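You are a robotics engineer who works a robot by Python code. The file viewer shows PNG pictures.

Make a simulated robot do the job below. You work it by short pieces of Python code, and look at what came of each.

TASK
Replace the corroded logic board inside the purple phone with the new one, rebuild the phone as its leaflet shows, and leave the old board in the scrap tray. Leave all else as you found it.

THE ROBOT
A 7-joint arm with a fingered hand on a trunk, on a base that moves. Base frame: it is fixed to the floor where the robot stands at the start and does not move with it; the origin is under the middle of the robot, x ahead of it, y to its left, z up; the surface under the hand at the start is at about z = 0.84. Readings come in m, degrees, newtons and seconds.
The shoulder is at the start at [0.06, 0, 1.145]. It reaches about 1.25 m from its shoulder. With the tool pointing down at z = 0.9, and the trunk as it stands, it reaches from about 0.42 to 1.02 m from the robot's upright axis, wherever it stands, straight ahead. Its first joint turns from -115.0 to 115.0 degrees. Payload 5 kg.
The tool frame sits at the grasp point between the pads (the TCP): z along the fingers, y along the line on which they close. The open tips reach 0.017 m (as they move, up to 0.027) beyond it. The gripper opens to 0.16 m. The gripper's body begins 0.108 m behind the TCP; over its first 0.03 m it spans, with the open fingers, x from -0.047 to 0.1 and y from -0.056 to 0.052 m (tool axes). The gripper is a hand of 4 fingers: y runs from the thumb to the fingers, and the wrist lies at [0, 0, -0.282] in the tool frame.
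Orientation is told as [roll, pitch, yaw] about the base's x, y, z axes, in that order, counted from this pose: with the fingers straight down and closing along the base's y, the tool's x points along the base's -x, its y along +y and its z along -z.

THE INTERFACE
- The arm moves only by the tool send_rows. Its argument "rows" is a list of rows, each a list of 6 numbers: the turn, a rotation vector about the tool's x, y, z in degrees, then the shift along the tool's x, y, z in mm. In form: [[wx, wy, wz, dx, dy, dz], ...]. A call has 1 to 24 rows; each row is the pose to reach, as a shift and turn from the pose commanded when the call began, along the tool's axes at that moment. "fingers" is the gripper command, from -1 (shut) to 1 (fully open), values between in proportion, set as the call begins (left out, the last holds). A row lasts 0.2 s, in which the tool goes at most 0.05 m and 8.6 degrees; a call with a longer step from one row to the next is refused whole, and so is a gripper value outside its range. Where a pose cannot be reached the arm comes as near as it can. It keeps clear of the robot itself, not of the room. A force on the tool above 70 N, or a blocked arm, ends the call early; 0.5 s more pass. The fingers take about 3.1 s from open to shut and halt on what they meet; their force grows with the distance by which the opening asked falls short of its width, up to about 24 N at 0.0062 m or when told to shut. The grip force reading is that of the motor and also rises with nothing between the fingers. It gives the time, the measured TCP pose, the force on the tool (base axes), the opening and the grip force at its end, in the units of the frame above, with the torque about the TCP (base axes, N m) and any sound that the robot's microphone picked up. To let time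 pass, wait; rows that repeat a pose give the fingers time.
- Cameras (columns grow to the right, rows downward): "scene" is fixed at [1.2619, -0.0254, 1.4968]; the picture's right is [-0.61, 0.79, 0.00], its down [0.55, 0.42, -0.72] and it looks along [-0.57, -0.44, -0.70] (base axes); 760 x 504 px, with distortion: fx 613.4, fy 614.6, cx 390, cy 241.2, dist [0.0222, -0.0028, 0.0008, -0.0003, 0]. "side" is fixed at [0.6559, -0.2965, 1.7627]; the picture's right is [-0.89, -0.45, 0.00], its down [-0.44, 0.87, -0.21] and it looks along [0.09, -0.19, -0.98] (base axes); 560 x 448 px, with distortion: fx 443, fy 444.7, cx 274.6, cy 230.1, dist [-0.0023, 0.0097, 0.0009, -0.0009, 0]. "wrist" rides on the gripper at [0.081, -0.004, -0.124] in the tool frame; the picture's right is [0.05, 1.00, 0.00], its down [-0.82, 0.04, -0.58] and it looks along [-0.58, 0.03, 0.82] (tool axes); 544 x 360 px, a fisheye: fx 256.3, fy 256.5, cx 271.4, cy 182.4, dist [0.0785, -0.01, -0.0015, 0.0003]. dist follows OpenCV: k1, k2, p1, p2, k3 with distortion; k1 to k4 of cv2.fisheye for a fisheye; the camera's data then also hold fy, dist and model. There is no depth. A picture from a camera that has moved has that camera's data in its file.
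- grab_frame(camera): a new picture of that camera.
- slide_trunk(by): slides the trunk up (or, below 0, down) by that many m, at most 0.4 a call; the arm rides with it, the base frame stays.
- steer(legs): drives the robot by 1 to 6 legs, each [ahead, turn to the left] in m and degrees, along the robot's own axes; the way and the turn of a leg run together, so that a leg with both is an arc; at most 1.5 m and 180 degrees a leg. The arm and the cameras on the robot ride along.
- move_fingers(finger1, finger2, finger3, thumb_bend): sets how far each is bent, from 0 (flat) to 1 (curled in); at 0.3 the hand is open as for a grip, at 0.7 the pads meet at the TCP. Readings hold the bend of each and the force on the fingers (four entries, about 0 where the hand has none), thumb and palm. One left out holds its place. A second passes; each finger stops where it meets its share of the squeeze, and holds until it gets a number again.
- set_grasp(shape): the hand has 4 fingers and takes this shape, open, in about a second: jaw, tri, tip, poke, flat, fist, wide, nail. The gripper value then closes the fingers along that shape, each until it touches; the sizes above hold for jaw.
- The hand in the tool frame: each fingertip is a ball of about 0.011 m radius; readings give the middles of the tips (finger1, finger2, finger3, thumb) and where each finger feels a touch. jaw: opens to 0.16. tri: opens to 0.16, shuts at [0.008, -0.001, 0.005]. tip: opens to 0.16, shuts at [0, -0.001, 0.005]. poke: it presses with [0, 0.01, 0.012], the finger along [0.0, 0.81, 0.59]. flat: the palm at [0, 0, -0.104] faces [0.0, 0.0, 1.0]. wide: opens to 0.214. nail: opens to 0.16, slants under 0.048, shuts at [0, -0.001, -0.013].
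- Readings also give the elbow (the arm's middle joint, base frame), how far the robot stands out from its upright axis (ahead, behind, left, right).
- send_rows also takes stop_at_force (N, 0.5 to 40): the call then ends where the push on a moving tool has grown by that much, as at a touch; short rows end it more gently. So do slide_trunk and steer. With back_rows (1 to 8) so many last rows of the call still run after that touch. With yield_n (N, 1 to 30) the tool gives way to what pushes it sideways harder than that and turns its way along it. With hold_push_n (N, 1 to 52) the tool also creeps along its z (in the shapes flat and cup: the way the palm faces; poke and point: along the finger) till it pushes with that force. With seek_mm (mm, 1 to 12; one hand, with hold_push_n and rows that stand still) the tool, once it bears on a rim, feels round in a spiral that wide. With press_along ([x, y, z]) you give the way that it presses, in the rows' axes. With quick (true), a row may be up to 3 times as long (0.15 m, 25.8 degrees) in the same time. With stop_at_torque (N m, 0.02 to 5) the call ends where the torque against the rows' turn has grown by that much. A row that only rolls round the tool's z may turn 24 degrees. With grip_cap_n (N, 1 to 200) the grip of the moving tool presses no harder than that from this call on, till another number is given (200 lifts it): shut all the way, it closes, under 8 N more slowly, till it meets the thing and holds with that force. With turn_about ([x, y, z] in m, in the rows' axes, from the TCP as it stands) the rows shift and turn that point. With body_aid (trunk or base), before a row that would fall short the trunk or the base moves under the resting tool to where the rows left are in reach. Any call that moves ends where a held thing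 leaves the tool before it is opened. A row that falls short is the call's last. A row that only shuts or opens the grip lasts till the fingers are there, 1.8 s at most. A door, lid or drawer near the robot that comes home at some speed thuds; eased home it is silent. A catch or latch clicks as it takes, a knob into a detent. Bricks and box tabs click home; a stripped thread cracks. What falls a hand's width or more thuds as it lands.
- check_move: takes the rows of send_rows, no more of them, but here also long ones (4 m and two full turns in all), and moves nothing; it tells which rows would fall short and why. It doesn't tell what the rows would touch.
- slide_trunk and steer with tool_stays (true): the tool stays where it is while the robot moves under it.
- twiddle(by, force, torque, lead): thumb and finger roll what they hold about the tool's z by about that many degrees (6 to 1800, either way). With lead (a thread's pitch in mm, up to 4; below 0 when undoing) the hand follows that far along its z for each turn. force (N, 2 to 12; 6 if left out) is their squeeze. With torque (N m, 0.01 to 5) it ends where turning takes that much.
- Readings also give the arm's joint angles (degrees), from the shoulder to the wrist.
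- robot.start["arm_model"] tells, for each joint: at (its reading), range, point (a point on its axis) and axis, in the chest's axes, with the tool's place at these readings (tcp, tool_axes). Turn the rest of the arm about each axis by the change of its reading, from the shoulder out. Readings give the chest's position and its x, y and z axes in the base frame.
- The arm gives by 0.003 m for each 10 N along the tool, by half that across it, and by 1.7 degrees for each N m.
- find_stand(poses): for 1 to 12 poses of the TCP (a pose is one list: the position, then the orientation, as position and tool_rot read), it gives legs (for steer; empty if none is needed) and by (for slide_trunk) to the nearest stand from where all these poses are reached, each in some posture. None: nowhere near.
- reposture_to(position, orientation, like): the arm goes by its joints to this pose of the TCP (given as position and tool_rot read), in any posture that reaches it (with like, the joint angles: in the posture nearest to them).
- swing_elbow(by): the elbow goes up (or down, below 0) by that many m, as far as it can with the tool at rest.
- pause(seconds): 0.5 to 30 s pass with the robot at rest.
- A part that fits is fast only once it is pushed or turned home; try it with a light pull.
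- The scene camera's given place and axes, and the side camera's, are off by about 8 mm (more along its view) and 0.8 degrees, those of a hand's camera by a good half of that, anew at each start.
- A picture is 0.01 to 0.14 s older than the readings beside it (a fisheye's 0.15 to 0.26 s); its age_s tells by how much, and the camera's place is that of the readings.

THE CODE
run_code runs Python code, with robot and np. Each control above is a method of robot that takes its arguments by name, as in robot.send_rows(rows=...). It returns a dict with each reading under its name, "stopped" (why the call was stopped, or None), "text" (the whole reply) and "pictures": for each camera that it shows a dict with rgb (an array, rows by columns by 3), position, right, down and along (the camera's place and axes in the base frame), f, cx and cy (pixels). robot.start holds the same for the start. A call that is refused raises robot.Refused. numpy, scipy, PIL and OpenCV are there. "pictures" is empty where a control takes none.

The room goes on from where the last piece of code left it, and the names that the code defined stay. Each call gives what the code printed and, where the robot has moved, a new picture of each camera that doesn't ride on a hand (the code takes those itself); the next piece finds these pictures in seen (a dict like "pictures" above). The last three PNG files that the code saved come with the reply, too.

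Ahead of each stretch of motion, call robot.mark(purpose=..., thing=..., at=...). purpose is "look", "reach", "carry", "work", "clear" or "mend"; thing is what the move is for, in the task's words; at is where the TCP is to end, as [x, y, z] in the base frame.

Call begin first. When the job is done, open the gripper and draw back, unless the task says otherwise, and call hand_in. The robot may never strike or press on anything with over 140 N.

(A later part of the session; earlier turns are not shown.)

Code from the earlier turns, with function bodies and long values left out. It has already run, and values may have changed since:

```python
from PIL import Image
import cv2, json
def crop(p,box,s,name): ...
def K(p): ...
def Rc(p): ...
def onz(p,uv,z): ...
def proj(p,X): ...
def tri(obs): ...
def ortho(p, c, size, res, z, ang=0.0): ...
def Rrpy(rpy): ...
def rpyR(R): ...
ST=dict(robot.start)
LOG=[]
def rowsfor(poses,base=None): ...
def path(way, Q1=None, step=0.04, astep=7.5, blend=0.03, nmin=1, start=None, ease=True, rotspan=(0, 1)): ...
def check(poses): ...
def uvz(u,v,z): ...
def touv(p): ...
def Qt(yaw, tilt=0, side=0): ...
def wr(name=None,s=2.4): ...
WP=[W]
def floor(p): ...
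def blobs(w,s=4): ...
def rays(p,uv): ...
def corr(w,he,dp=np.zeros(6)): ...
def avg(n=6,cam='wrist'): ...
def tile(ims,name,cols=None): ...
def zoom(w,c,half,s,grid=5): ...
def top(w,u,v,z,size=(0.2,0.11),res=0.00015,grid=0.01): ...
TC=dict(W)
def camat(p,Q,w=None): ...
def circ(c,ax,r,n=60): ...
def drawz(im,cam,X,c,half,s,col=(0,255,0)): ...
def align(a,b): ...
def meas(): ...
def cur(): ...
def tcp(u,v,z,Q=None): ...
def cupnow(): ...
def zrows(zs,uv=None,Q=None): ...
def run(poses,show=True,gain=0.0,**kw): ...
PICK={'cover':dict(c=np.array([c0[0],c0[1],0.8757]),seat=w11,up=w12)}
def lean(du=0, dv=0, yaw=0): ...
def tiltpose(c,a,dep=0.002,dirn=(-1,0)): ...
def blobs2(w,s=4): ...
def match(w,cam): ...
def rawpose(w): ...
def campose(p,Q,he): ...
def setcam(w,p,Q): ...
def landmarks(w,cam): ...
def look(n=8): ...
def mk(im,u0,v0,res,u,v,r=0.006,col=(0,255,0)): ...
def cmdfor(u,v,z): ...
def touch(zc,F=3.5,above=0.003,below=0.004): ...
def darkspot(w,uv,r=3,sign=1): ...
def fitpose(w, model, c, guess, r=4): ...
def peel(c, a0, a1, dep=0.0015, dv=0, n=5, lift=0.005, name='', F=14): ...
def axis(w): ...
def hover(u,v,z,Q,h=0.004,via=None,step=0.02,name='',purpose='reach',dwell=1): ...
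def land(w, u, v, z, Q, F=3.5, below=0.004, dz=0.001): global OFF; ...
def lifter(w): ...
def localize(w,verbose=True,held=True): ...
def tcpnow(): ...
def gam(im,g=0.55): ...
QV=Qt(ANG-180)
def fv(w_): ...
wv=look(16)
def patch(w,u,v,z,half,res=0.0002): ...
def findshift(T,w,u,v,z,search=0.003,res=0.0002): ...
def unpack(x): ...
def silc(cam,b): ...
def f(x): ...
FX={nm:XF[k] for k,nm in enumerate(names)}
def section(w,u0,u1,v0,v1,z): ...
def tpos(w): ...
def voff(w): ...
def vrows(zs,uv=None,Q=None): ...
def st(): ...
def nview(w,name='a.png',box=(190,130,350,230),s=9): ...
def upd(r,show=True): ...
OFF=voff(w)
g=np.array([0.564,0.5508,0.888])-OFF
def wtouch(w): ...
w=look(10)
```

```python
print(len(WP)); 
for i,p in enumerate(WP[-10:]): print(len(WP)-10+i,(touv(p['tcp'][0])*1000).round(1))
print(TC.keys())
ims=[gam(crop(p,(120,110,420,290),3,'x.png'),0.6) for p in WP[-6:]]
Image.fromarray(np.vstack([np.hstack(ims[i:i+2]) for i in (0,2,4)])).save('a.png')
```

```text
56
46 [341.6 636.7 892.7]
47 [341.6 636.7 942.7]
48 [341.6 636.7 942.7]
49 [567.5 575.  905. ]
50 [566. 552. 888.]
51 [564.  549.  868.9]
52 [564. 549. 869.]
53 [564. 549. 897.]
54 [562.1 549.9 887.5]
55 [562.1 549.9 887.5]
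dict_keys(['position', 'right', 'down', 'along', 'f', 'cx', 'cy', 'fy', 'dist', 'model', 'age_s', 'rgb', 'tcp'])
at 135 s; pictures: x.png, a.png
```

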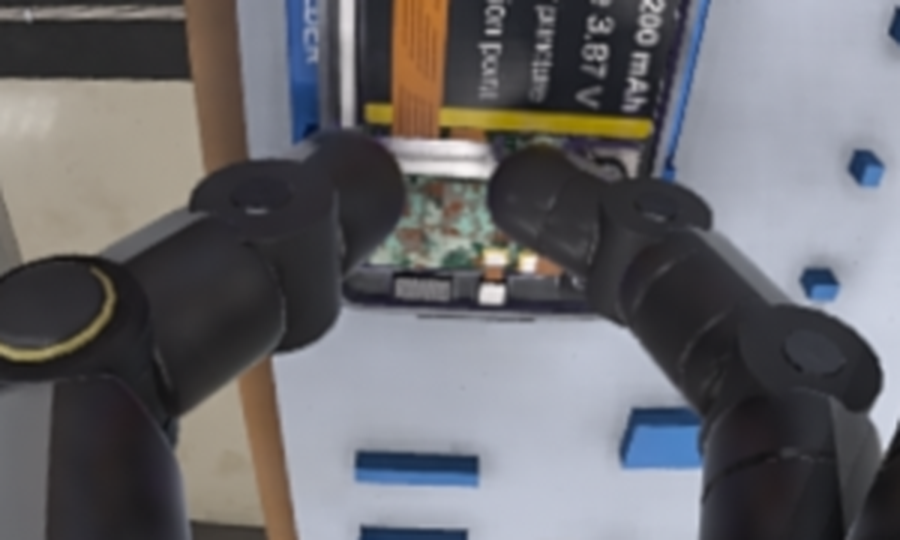

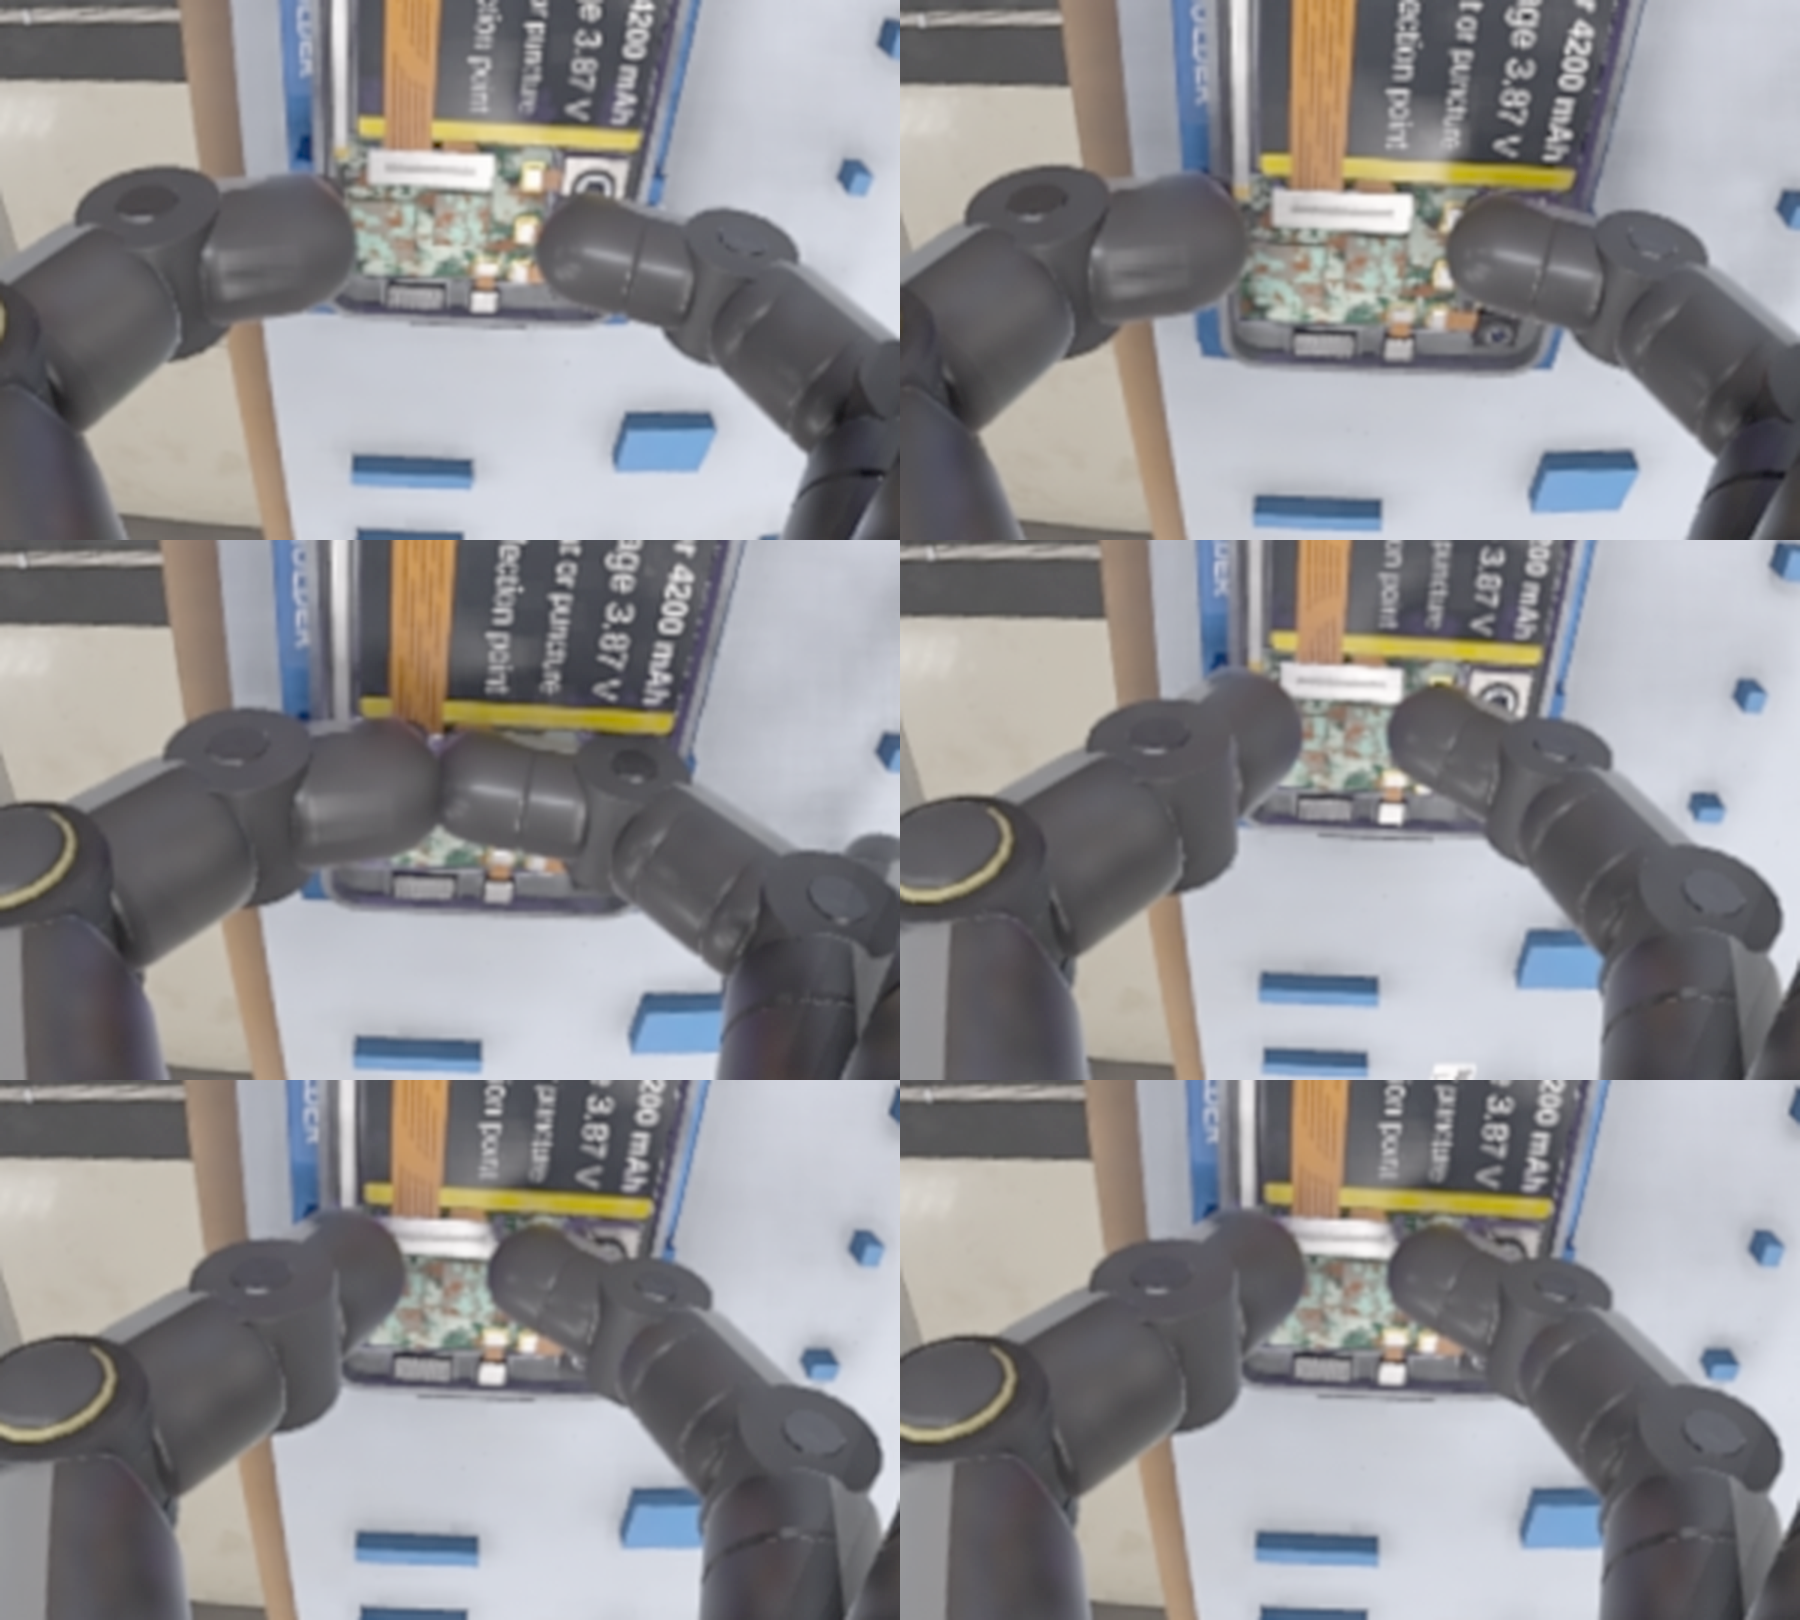

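```python
def onx(uv,x):
    d=rays(TC,np.array([uv],float))[0]; t=(x-TC['position'][0])/d[0]; return TC['position']+d*t
D={'thumb tip':((206.7,175),(-0.0202,0.0045),(-0.0238,0.018),1),'thumb nail':((165.7,177.3),(-0.030,-0.0139),(-0.0252,-0.0019),1),'finger tip':((338.3,179),(0.0173,0.0058),None,-1),'finger nail':((367.7,189.3),(0.0294,-0.0124),None,-1)}
for x in (0.012,0.014,0.016,0.018):
  for k,(px,b,t,s) in D.items():
    J=onx(px,x); d=np.array([(b[0]-J[1])*s,b[1]-J[2]]); L=np.linalg.norm(d); d/=L; ex=''
    if t: q=np.array([(t[0]-b[0])*s,t[1]-b[1]]); ex='along %.1f dorsal %.1f'%(q@d*1000,q@np.array([-d[1],d[0]])*1000)
    print(x,k,'J',(J*1000).round(1),'L %.1f'%(L*1000),'slant from vertical %.0f'%np.degrees(np.arctan2(d[0],d[1])),ex)
```

```text
0.012 thumb tip J [ 12.  -31.8 -18.3] L 25.6 slant from vertical 27 along 10.4 dorsal 9.3
0.012 thumb nail J [ 12.  -52.7 -22.1] L 24.2 slant from vertical 70 along 8.6 dorsal 9.6
0.012 finger tip J [ 12.   36.9 -16.1] L 29.4 slant from vertical 42 
0.012 finger nail J [ 12.   51.1 -24.2] L 24.7 slant from vertical 61 
0.014 thumb tip J [ 14.  -31.  -21.3] L 27.9 slant from vertical 23 along 11.1 dorsal 8.5
0.014 thumb nail J [ 14.  -51.3 -25. ] L 24.0 slant from vertical 63 along 9.8 dorsal 8.4
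0.014 finger tip J [ 14.   35.8 -19.1] L 31.0 slant from vertical 37 
0.014 finger nail J [ 14.   49.6 -27. ] L 24.9 slant from vertical 54 
0.016 thumb tip J [ 16.  -30.2 -24.2] L 30.4 slant from vertical 19 along 11.6 dorsal 7.8
0.016 thumb nail J [ 16.  -50.  -27.8] L 24.3 slant from vertical 55 along 10.8 dorsal 7.1
0.016 finger tip J [ 16.   34.7 -22.1] L 32.9 slant from vertical 32 
0.016 finger nail J [ 16.   48.1 -29.8] L 25.5 slant from vertical 47 
0.018 thumb tip J [ 18.  -29.4 -27.2] L 33.0 slant from vertical 16 along 12.0 dorsal 7.2
0.018 thumb nail J [ 18.  -48.6 -30.7] L 25.1 slant from vertical 48 along 11.6 dorsal 5.7
0.018 finger tip J [ 18.   33.6 -25.1] L 35.0 slant from vertical 28 
0.018 finger nail J [ 18.   46.6 -32.6] L 26.5 slant from vertical 41
at 135 s; pictures: none, as the robot has not moved
```

```python
robot.mark(purpose='reach',thing='bracket over the logic board',at=list(uvz(0.5653,0.5533,0.888)))
c=tcpnow()
run(vrows([0.8912],c[:2],QV))
run([(uvz(0.563,0.5513,0.8915),QV),(uvz(0.5638,0.5527,0.8915),QV),(uvz(0.5638,0.5527,0.8915),QV)],fingers=fv(0.008)); st()
w=look(8); print(tpos(w)*1000, voff(w)*1000, ST['width'])
nview(w,'a.png',(190,130,350,230),9)
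```

```text
t 135.9 cup [564.5 549.6 890.7] rot [0.3, 0.0, -168.5] Fuv [ 0.5 -0.2 -0.5] T [-0.02, 0.01, -0.01] w 0.015 stop None
   meas-cmd [ 2.4 -0.3 -0.5]
t 136.9 cup [565.6 553.1 890.8] rot [0.3, 0.0, -168.5] Fuv [0.2 1.  0. ] T [-0.02, 0.0, -0.04] w 0.0071 stop None
   meas-cmd [ 1.8  0.4 -0.7]
   tips [-0.0006, 0.0116, 0.0043] [0.0001, -0.0148, 0.0024] touch None ff [0.1, 0.0, 0.0, 0.0, 0.0, 0.0] 0.0 bend [0.03, 0.7, 0.04, 0.69] idle [0.0293, 0.1231, -0.0125]
  loc n=9+0 rms 0.84 cmd [563.8 552.7 891.5] vis-cmd [ 1.08 -0.06 -1.37] [-0.33 -0.09  0.09]
[564.876  552.6428 890.1298] [ 1.076  -0.0572 -1.3702] 0.0071
at 137 s; pictures: scene, side, a.png
```

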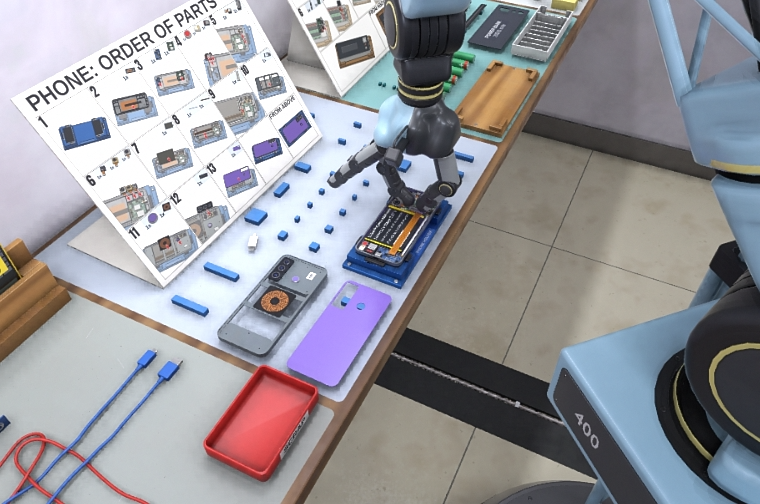

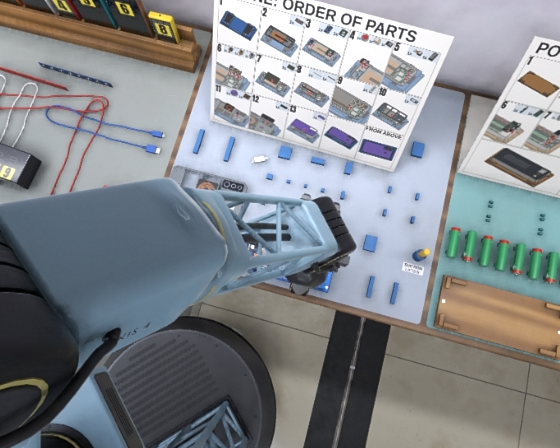

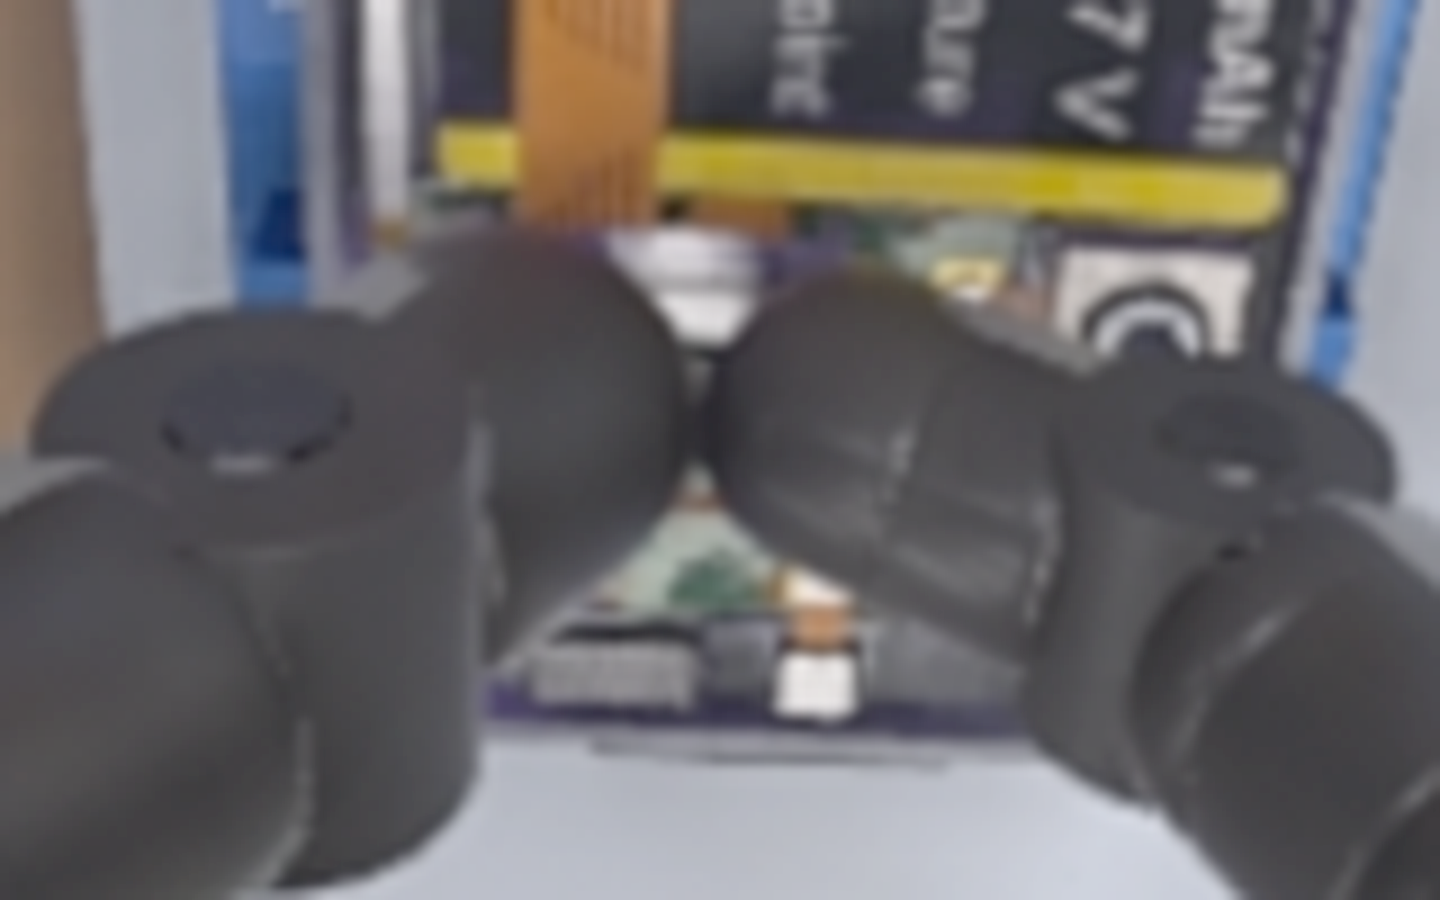

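```python
def fv2(w_): return (w_+0.0062)/0.1662*2-1
def edges(w,rows=None):
    # inner edges of both tips in the tool frame (mm), from the picture
    g=w['rgb'].astype(float).mean(2); return g
ps=[(uvz(0.5641,0.5532,z),QV) for z in np.arange(0.8915,0.8855,-0.0007)]
r=run(ps,fingers=fv2(0.0085),stop_at_force=3); st()
w=look(8); print(tpos(w)*1000, voff(w)*1000, ST['width']); wtouch(w)
nview(w,'a.png',(190,130,350,230),9)
```

```text
t 139.7 cup [565.2 553.4 886.8] rot [0.3, 0.0, -168.5] Fuv [ 0.8 -0.3  2.6] T [0.09, 0.0, -0.01] w 0.0139 stop stopped in row 9: the force on the tool changed by as much as was asked; the commanded pose now lies on the row's line, as far along as the tool got
   >> stopped in row 9: the force on the tool changed by as much as was asked; the commanded pose now lies on the row's line, as far along as the tool got
   tips [0.0001, 0.0173, 0.0059] [0.0005, -0.0193, 0.0047] touch [None, None, None, [-0.0005, -0.0199, 0.0154]] ff [0.1, 0.0, 0.1, 0.1, 2.5, 0.0] 0.0 bend [0.02, 0.67, 0.01, 0.67] idle [0.0304, 0.1247, -0.0153]
  loc n=9+0 rms 1.06 cmd [564.1 553.2 886.8] vis-cmd [ 1.66  0.64 -0.2 ] [-0.25 -0.07  0.08]
[565.7616 553.8396 886.6029] [ 1.6616  0.6396 -0.1971] 0.0139
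    contact [565.2 534.  871.1]
at 140 s; pictures: scene, side, a.png
```

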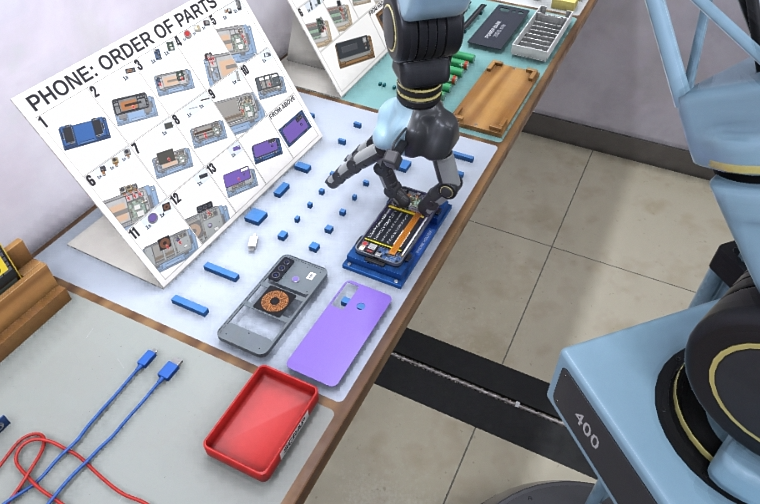

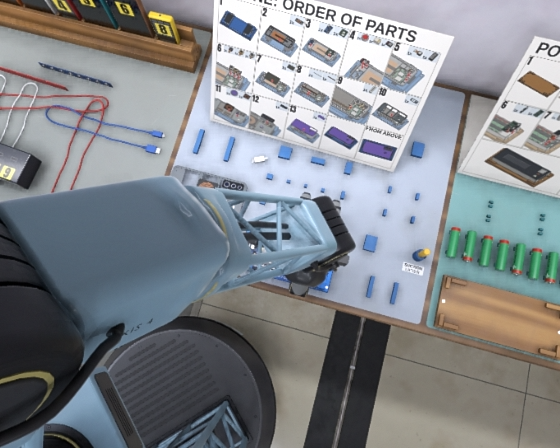

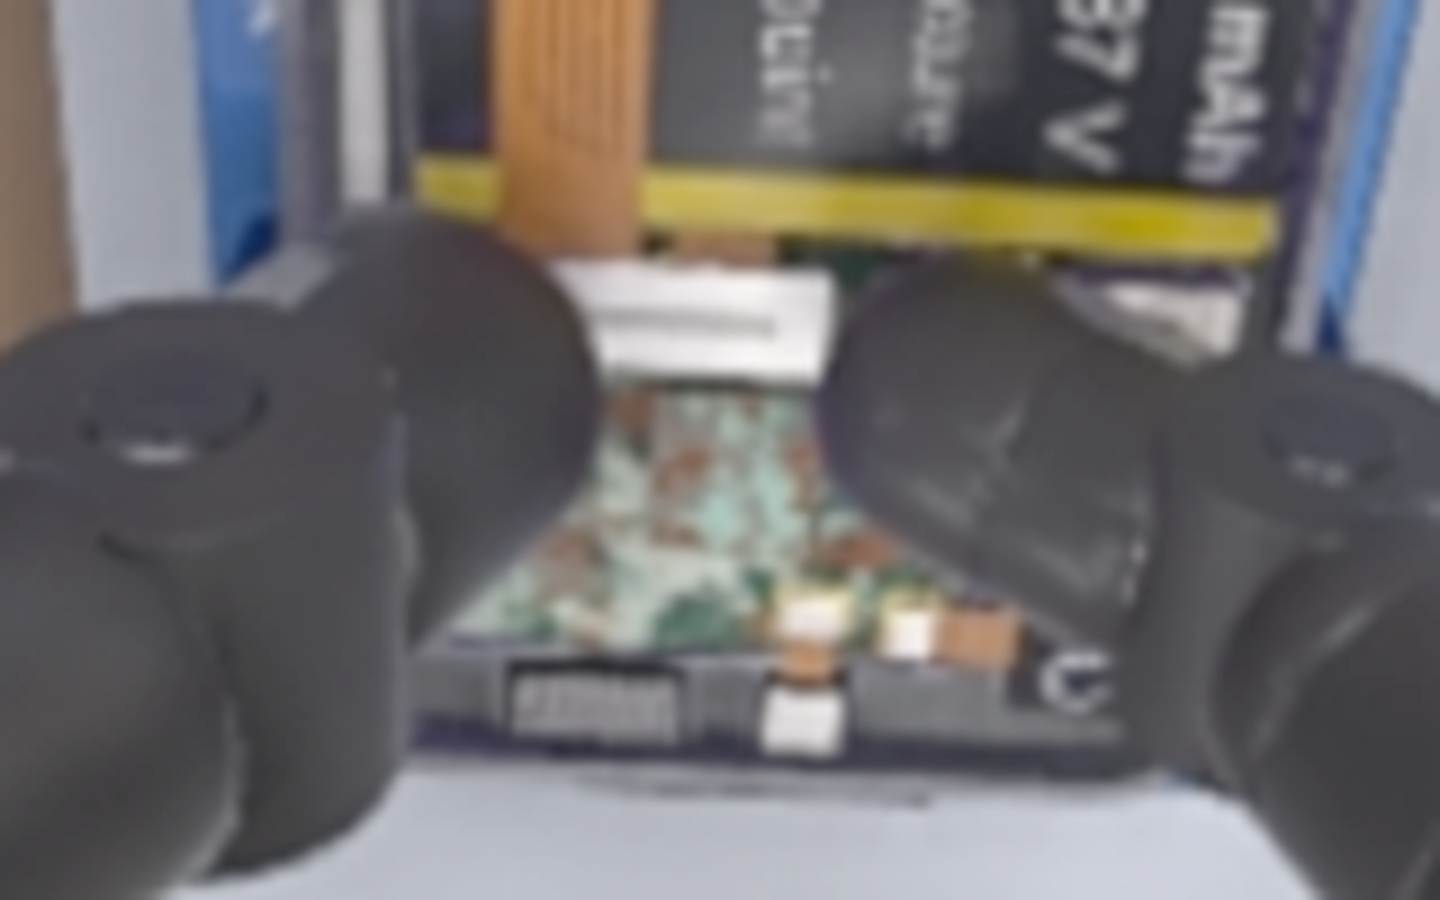

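```python
robot.mark(purpose='reach',thing='bracket over the logic board',at=list(cur()[0]))
p,Q=cur()
r=run([(p,Q)]*6,fingers=-1,grip_cap_n=14,hold_push_n=2); st(); print(r['text'][-400:])
w=look(8); print(tpos(w)*1000, voff(w)*1000, ST['width']); wtouch(w)
nview(w,'a.png',(190,130,350,230),9)
```

```text
t 141.8 cup [566.1 551.4 888. ] rot [0.0, 0.1, -168.2] Fuv [-0.5 -3.4  2.5] T [0.11, 0.02, 0.09] w 0.0046 stop None
   >> mean force: [-0.76, 2.67, 2.75]
   >> heard: pop
   meas-cmd [ 2.1 -1.3  0.4]
   tips [-0.0001, 0.0116, 0.0061] [0.0003, -0.019, 0.0047] touch [None, [-0.0002, 0.0093, 0.0183], None, [0.0063, -0.0201, 0.019]] ff [0.0, 12.3, 0.1, 0.0, 17.2, 0.0] 14.2 bend [0.16, 0.7, 0.26, 0.68] idle [0.03, 0.1057, 0.0]
24.3, 16.0, 27.7, -48.7]
elbow: [0.8079, -0.2123, 1.5585]
joints allow a turn about the tool's z of: [270.0, -170.0]
trunk travel left (down, up): [-0.5, 0.49]
robot x, y, heading: [0.8174, 0.0931, -32.6]
stands out: [0.31, 0.31, 0.35, 0.627]
chest position: [0.8129, 0.089, 1.1454]
chest axes: [[0.8418, -0.5398, 0.0004], [0.5398, 0.8418, 0.0033], [-0.0021, -0.0026, 1.0]]
heard: pop
stops so far: 1
  loc n=8+0 rms 0.85 cmd [564.1 553.2 887.2] vis-cmd [ 1.56 -0.27  0.28] [-0.09 -0.11  0.26]
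[565.6591 552.9288 887.528 ] [ 1.5591 -0.2712  0.2781] 0.0046
    contact [565.5 562.3 869.2]
    contact [571.9 532.8 868.5]
at 142 s; pictures: scene, side, a.png
```

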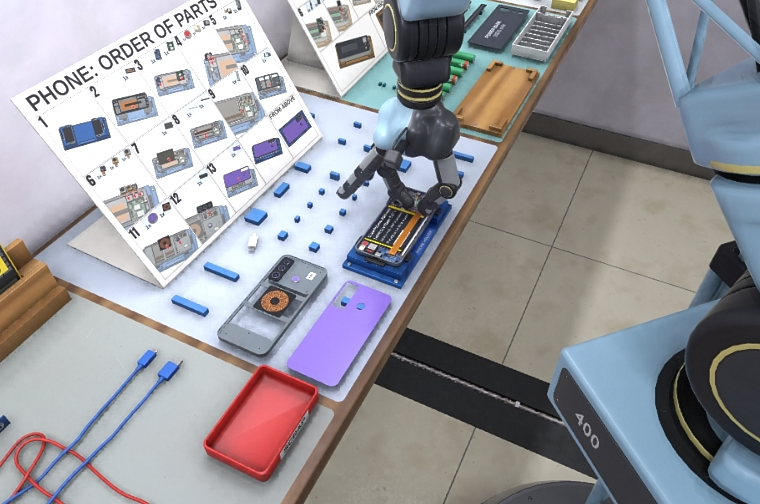

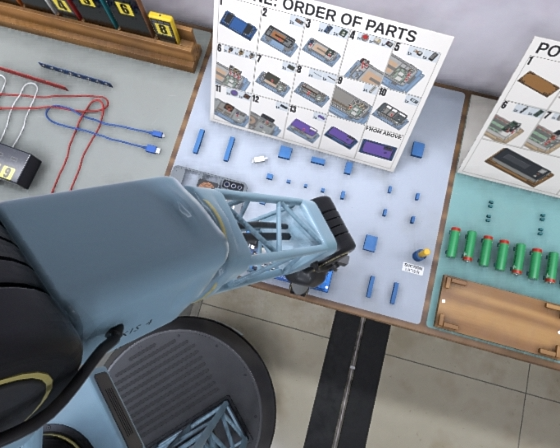

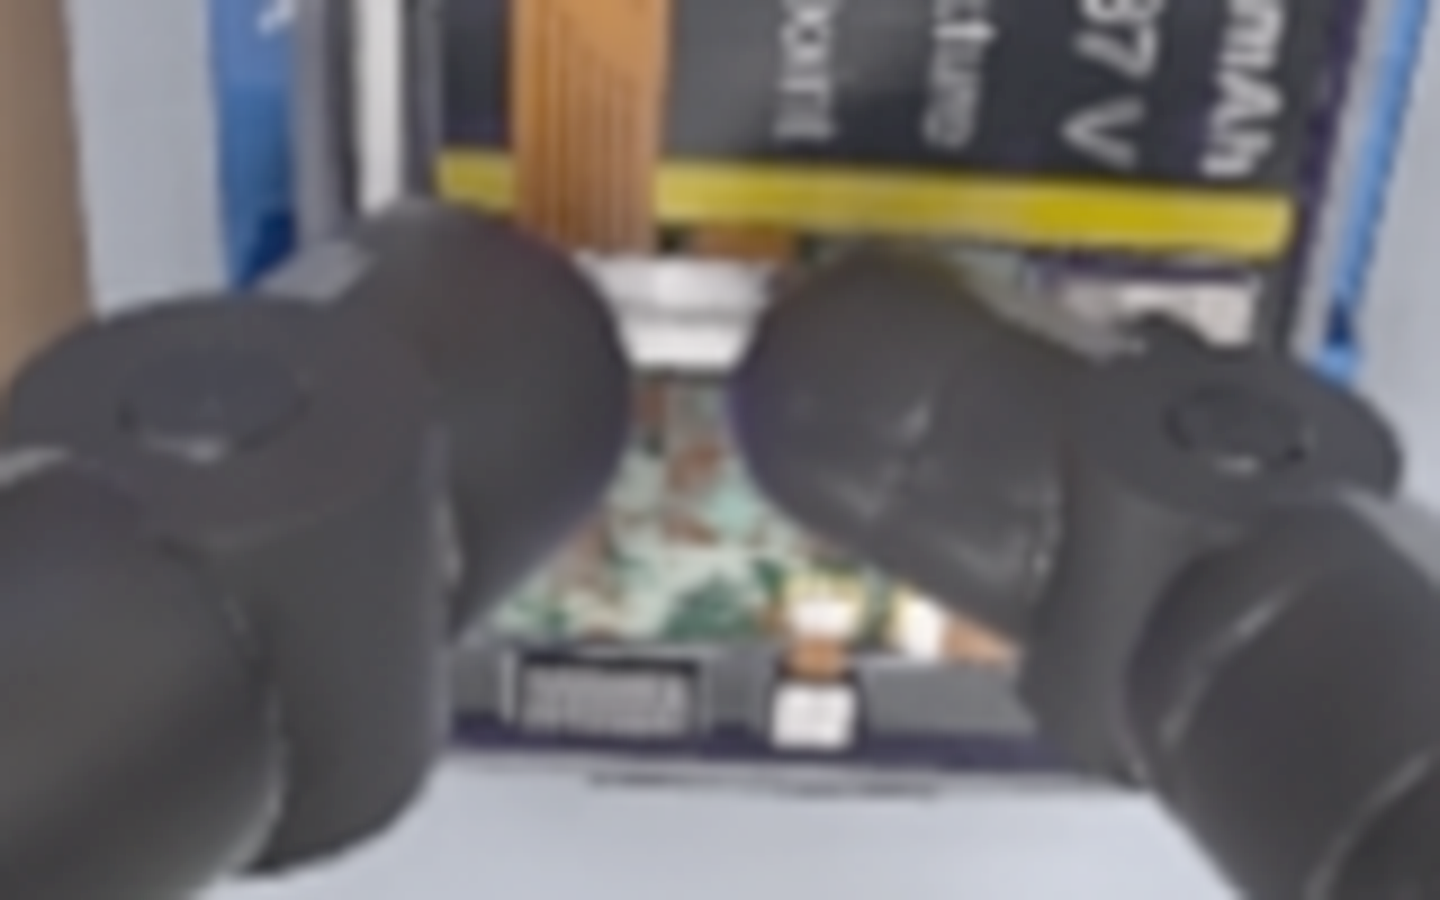

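```python
a=gam(top(WP[-2],0.60,0.56,0.871,(0.17,0.085),0.00012),0.7); b=gam(top(WP[-1],0.60,0.56,0.871,(0.17,0.085),0.00012),0.7)
Image.fromarray(np.vstack([a,b])).save('a.png')
print(FX)
```

```text
{'brk_near': array([ 0.6607, -0.4137,  0.8719]), 'brk_far': array([ 0.6656, -0.4379,  0.8717]), 'brk_rib': array([ 0.6616, -0.4176,  0.8721]), 'bat_near': array([ 0.669 , -0.409 ,  0.8711]), 'bat_far': array([ 0.6806, -0.4667,  0.8713]), 'txt1': array([ 0.6848, -0.4517,  0.8711]), 'txt2': array([ 0.6817, -0.4322,  0.8711]), 'txt3': array([ 0.7042, -0.4578,  0.8711]), 'txt4': array([ 0.7218, -0.4443,  0.8711]), 'txt5': array([ 0.7463, -0.4394,  0.8711]), 'txt6': array([ 0.7374, -0.4207,  0.8711]), 'txt7': array([ 0.7511, -0.4485,  0.8711]), 'batL': array([ 0.7605, -0.4505,  0.8713]), 'batL2': array([ 0.7493, -0.3939,  0.8711]), 'ant_r': array([ 0.6616, -0.4063,  0.8693]), 'ant_l': array([ 0.7543, -0.3876,  0.8705]), 'flex_stripe': array([ 0.6716, -0.4229,  0.8713]), 'flex_end': array([ 0.7622, -0.4044,  0.8717]), 'bigcorner': array([ 0.6724, -0.455 ,  0.8712]), 'biglens': array([ 0.6677, -0.4623,  0.872 ]), 'con1': array([ 0.665 , -0.4486,  0.8691]), 'con2': array([ 0.65  , -0.4518,  0.8684]), 'con3': array([ 0.6384, -0.4541,  0.8684]), 'con4': array([ 0.6377, -0.4456,  0.8695]), 'fcam': array([ 0.6284, -0.448 ,  0.8706]), 'ear': array([ 0.626 , -0.4362,  0.8703]), 'ear2': array([ 0.6235, -0.4256,  0.8697]), 'can1': array([ 0.6494, -0.433 ,  0.8689]), 'can2': array([ 0.6445, -0.4185,  0.8695]), 'pcb1': array([ 0.6361, -0.4338,  0.8684]), 'pcb2': array([ 0.657 , -0.445 ,  0.8684]), 'rimc1': array([ 0.6184, -0.4129,  0.8739]), 'rimc2': array([ 0.6312, -0.4792,  0.8701]), 'motor': array([ 0.768 , -0.4452,  0.8701]), 'spk': array([ 0.7695, -0.4324,  0.8689]), 'text': array([ 0.6935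, -0.3897,  0.8498]), 'text2': array([ 0.7088, -0.3867,  0.8495]), 'clip1': array([ 0.645 , -0.4011,  0.8681]), 'clip2': array([ 0.6321, -0.4038,  0.8683]), 'scr1': array([ 0.601 , -0.4116,  0.8508]), 'scr2': array([ 0.6156, -0.4858,  0.8494]), 'gold': array([ 0.6529, -0.4657,  0.8712]), 'blk': array([ 0.6402, -0.4679,  0.8721])}
at 142 s; pictures: a.png
```

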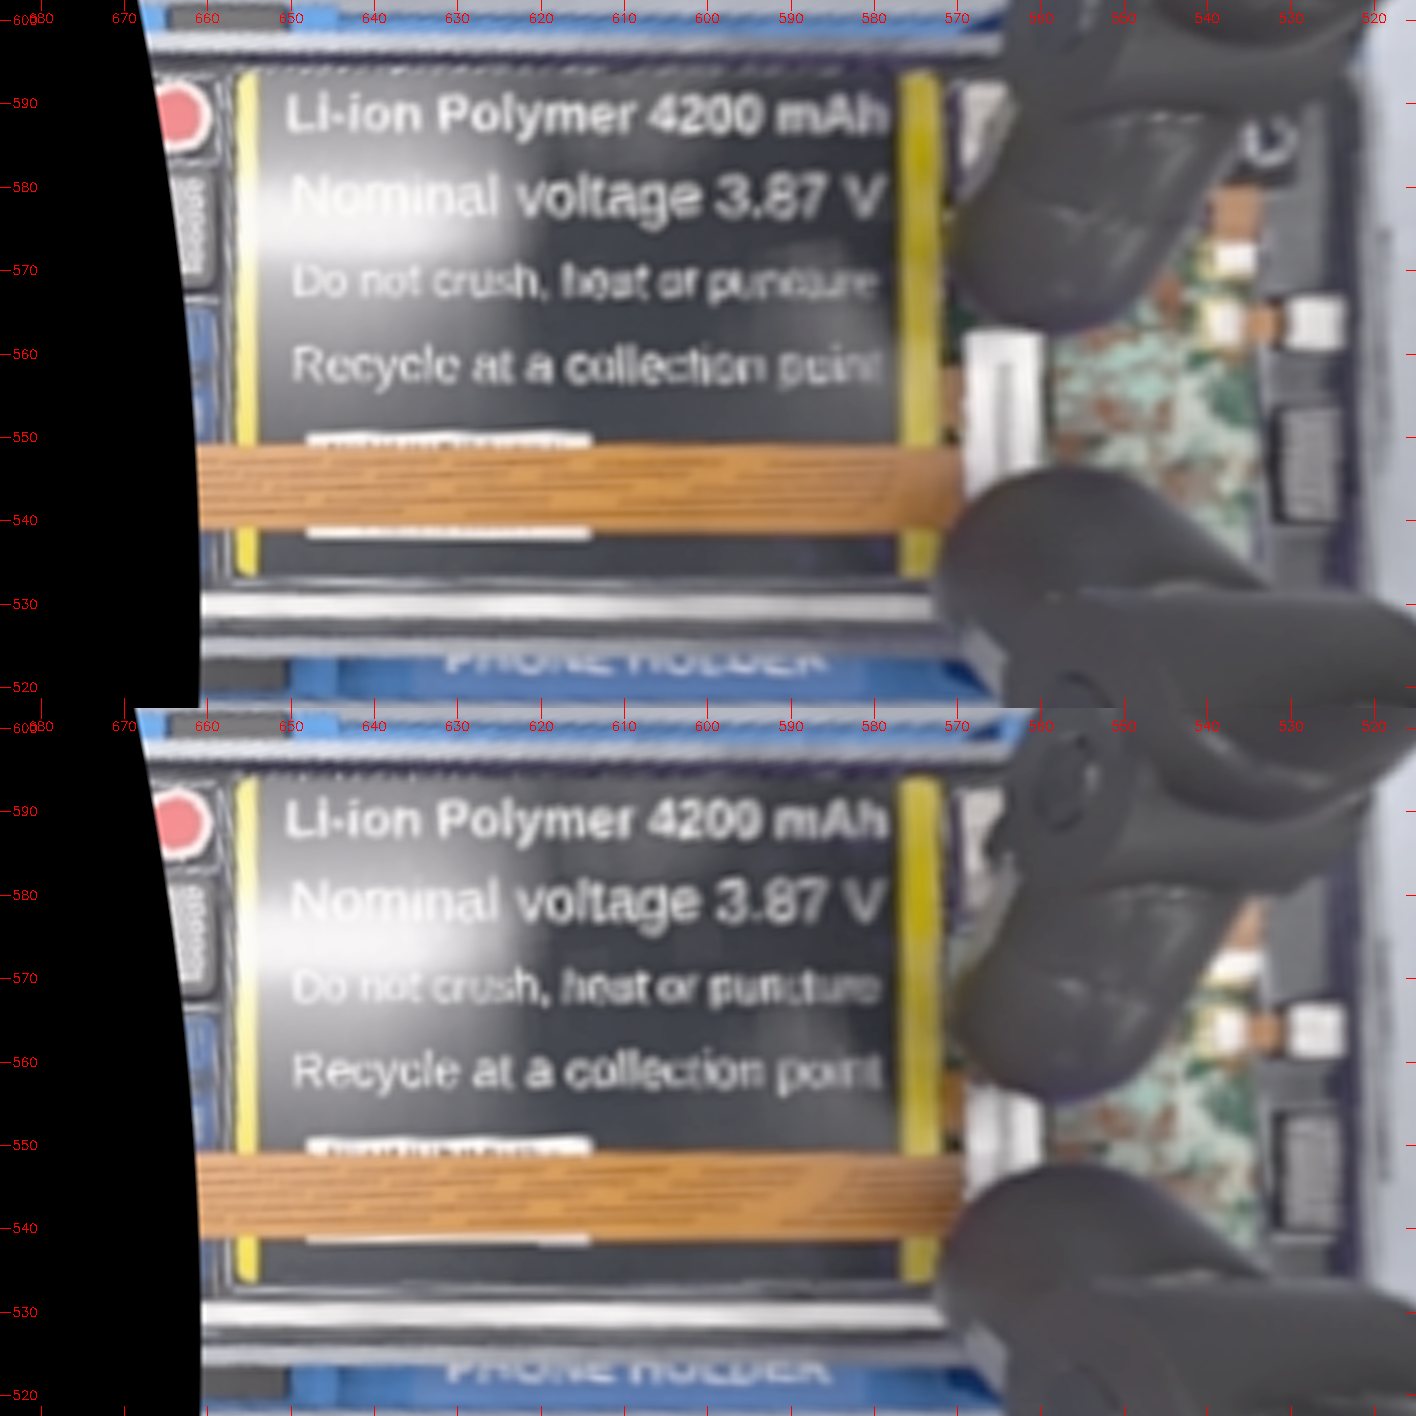

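```python
def shifts(wa,wb,spots):
    for k,(u,v,z,h) in spots.items():
        T=patch(wa,u,v,z,h); d,s=findshift(T,wb,u,v,z,0.002); print('%-10s'%k,(d*1000).round(2),round(s,3))
S={'text1':(0.59,0.583,0.8711,0.006),'text2':(0.61,0.564,0.8711,0.006),'text3':(0.64,0.562,0.8711,0.005),'stripe_far':(0.575,0.592,0.8711,0.003),'fcam':(0.528,0.5635,0.8706,0.004),'ear':(0.528,0.546,0.870,0.006),'pcb':(0.543,0.552,0.868,0.003),'holder':(0.61,0.522,0.866,0.003),'flex':(0.60,0.544,0.8715,0.003),'brk':(0.565,0.551,0.8718,0.002),'ant':(0.60,0.5295,0.871,0.002)}
shifts(WP[-2],WP[-1],S)
for w_ in WP[-2:]:
    for u in (0.58,0.60,0.625,0.645):
        vs=np.arange(0.520,0.600,0.0001); X=np.array([uvz(u+du,v,0.8712) for v in vs for du in (-0.001,0,0.001)]); uv=proj(w_,X).astype(np.float32)
        c=cv2.remap(w_['rgb'].astype(np.float32),uv[None,:,0],uv[None,:,1],cv2.INTER_CUBIC)[0].reshape(len(vs),3,3).mean(1)
        g=c.mean(1); m=(vs>0.526)&(vs<0.5335); ww=np.maximum(g[m]-0.6*g[m].max(),0); o=c[:,0]-c[:,2]; m2=(vs>0.535)&(vs<0.553); w2=np.clip(o[m2],0,0.7*o[m2].max())
        print(u,'antenna %.2f flex %.2f'%((vs[m]@ww/ww.sum())*1000,(vs[m2]@w2/w2.sum())*1000),end=' | ')
    print()
```

```text
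text1      [0.09 0.38] 0.966
text2      [-0.1   0.33] 0.957
text3      [-0.03  0.22] 0.901
stripe_far [0.08 0.01] 0.961
fcam       [-0.2   0.05] 0.987
ear        [-0.19  0.07] 0.884
pcb        [-0.16  0.04] 0.982
holder     [-0.23 -0.06] 0.951
flex       [nan nan] 0
brk        [-0.19 -0.72] 0.946
ant        [nan nan] 0
0.58 antenna 529.58 flex 543.80 | 0.6 antenna 529.68 flex 543.86 | 0.625 antenna 529.76 flex 544.05 | 0.645 antenna 529.85 flex 544.06 | 
0.58 antenna 529.66 flex 543.84 | 0.6 antenna 529.55 flex 543.92 | 0.625 antenna 529.69 flex 544.05 | 0.645 antenna 529.74 flex 543.98 |
at 142 s; pictures: none, as the robot has not moved
```

```python
robot.mark(purpose='mend',thing='bracket over the logic board',at=list(uvz(0.5634,0.553,0.8875)))
run([(uvz(0.5641,0.5529,0.8876),QV),(uvz(0.5635,0.5526,0.8882),QV),(uvz(0.5615,0.5524,0.8882),QV),(uvz(0.5615,0.5524,0.8874),QV)],fingers=fv(0.0125)); st()
w=look(6); print(tpos(w)*1000, voff(w)*1000, ST['width']); wtouch(w)
nview(w,'a.png',(190,130,350,230),6)
if tpos(w)[0]<0.5642:
    p,Q=cur(); r=run([(p,Q)]*5,fingers=-1,grip_cap_n=10,hold_push_n=1.5); st()
    w=look(8); print(tpos(w)*1000, voff(w)*1000, ST['width']); wtouch(w)
    nview(w,'b.png',(190,130,350,230),6)
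```

```text
t 143.3 cup [562.5 553.4 888. ] rot [0.2, 0.0, -168.5] Fuv [0.3 0.6 0.8] T [-0.01, 0.0, -0.01] w 0.0139 stop None
   >> heard: pop, snap
   meas-cmd [1.  1.  0.6]
   tips [-0.0007, 0.017, 0.0061] [-0.0003, -0.0191, 0.0044] touch None ff [0.0, 0.1, 0.1, 0.0, 0.0, 0.0] 0.2 bend [0.02, 0.67, 0.02, 0.67] idle [0.0296, 0.1239, -0.0147]
  loc n=8+0 rms 0.88 cmd [561.5 552.4 887.4] vis-cmd [2.1  0.93 0.97] [-0.3  -0.12  0.11]
[563.5977 553.3279 888.3708] [2.0977 0.9279 0.9708] 0.0139
t 145.6 cup [562.  552.5 887.8] rot [0.1, 0.0, -168.5] Fuv [ 0.1 -2.2  0.4] T [0.09, 0.04, -0.02] w 0.0028 stop None
   >> mean force: [-0.66, 2.34, 0.77]
   >> heard: snap
   meas-cmd [0.5 0.4 0.3]
   tips [0.0004, 0.0124, 0.0056] [0.0005, -0.0157, 0.0051] touch [None, [0.0016, 0.0099, 0.0186], None, [0.0034, -0.0168, 0.0192]] ff [0.1, 7.2, 0.0, 0.1, 10.2, 0.1] 10.2 bend [0.23, 0.69, 0.25, 0.7] idle [0.0307, 0.0991, 0.0033]
  loc n=8+0 rms 0.73 cmd [561.5 552.4 887.7] vis-cmd [ 1.27 -0.23  0.01] [-0.09 -0.09  0.1 ]
[562.7693 552.1675 887.6925] [ 1.2693 -0.2325  0.0131] 0.0028
    contact [564.4 562.1 869.1]
    contact [566.2 535.4 868.5]
at 146 s; pictures: scene, side, a.png, b.png
```

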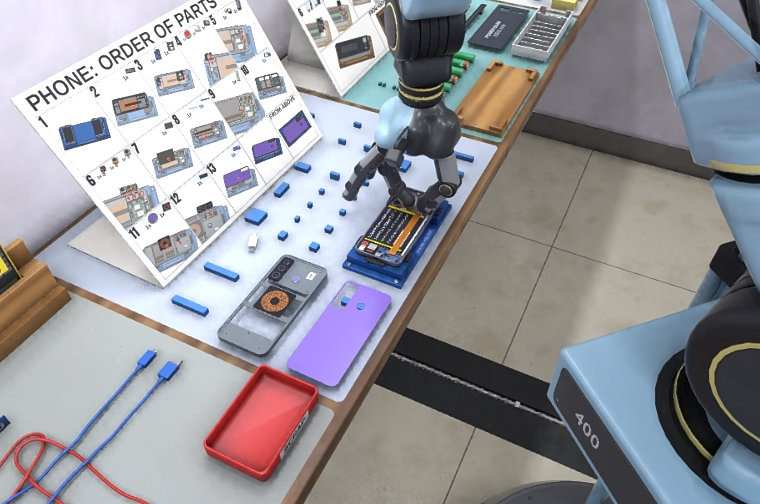

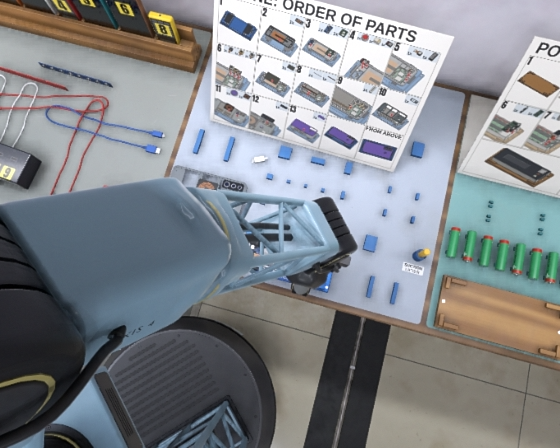

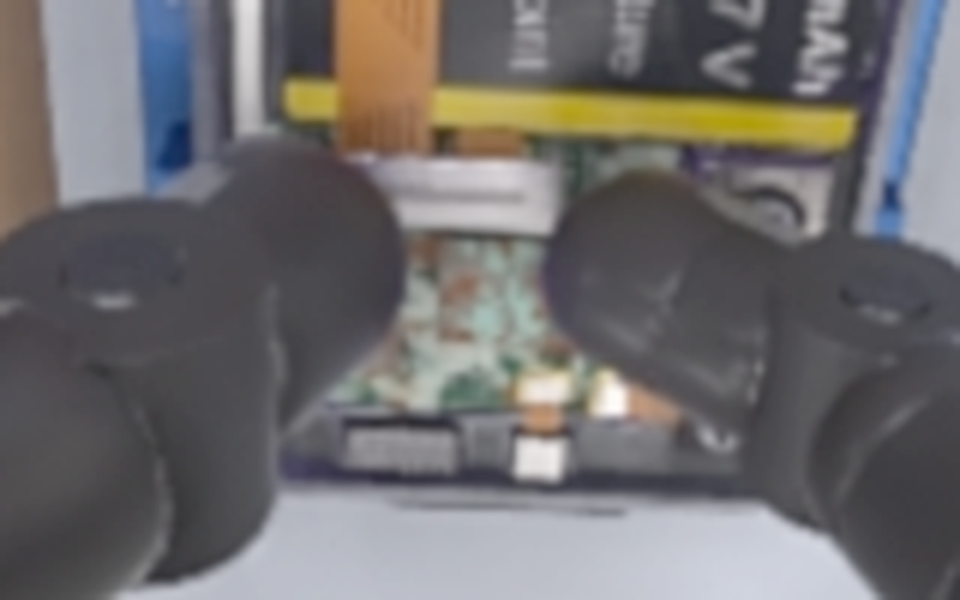

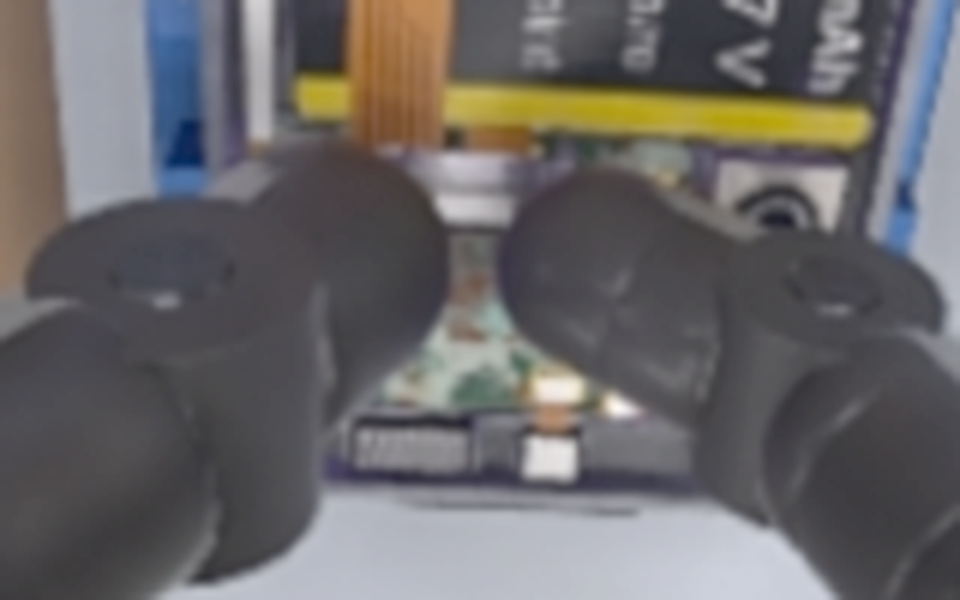

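```python
PICK['bracket']={'seat':w,'cmd':cur(),'touch':ST['touch'],'tips':ST['fingertips']}
robot.mark(purpose='work',thing='bracket over the logic board',at=list(uvz(0.5628,0.5522,0.897)))
r=run([(uvz(0.5615,0.5521,z),QV) for z in (0.8877,0.8885,0.8895,0.8905,0.8915,0.8925,0.894,0.896,0.896)],grip_cap_n=15,stop_at_force=14); st()
w=look(8); print(tpos(w)*1000, voff(w)*1000, ST['width']); wtouch(w)
nview(w,'a.png',(190,130,350,230),8)
```

```text
t 147.6 cup [562.4 552.5 894.4] rot [0.2, 0.0, -168.5] Fuv [-0.1  0.4  0.5] T [0.01, 0.03, 0.03] w 0.0028 stop None
   >> heard: pop
   meas-cmd [ 0.9  0.4 -1.6]
   tips [0.0, 0.0131, 0.0053] [-0.0001, -0.0132, 0.0052] touch [None, [0.0035, 0.0107, 0.0175], None, [0.0029, -0.0165, 0.0184]] ff [0.0, 13.1, 0.1, 0.0, 13.3, 0.0] 14.7 bend [0.26, 0.69, 0.27, 0.7] idle [0.0301, 0.095, 0.0045]
  loc n=9+0 rms 0.99 cmd [561.5 552.1 896. ] vis-cmd [ 0.59  0.99 -1.58] [-0.47 -0.05  0.06]
[562.0903 553.0929 894.4196] [ 0.5903  0.9929 -1.5804] 0.0028
    contact [565.6 563.9 877. ]
    contact [565.  536.7 875.9]
at 148 s; pictures: scene, side, a.png
```

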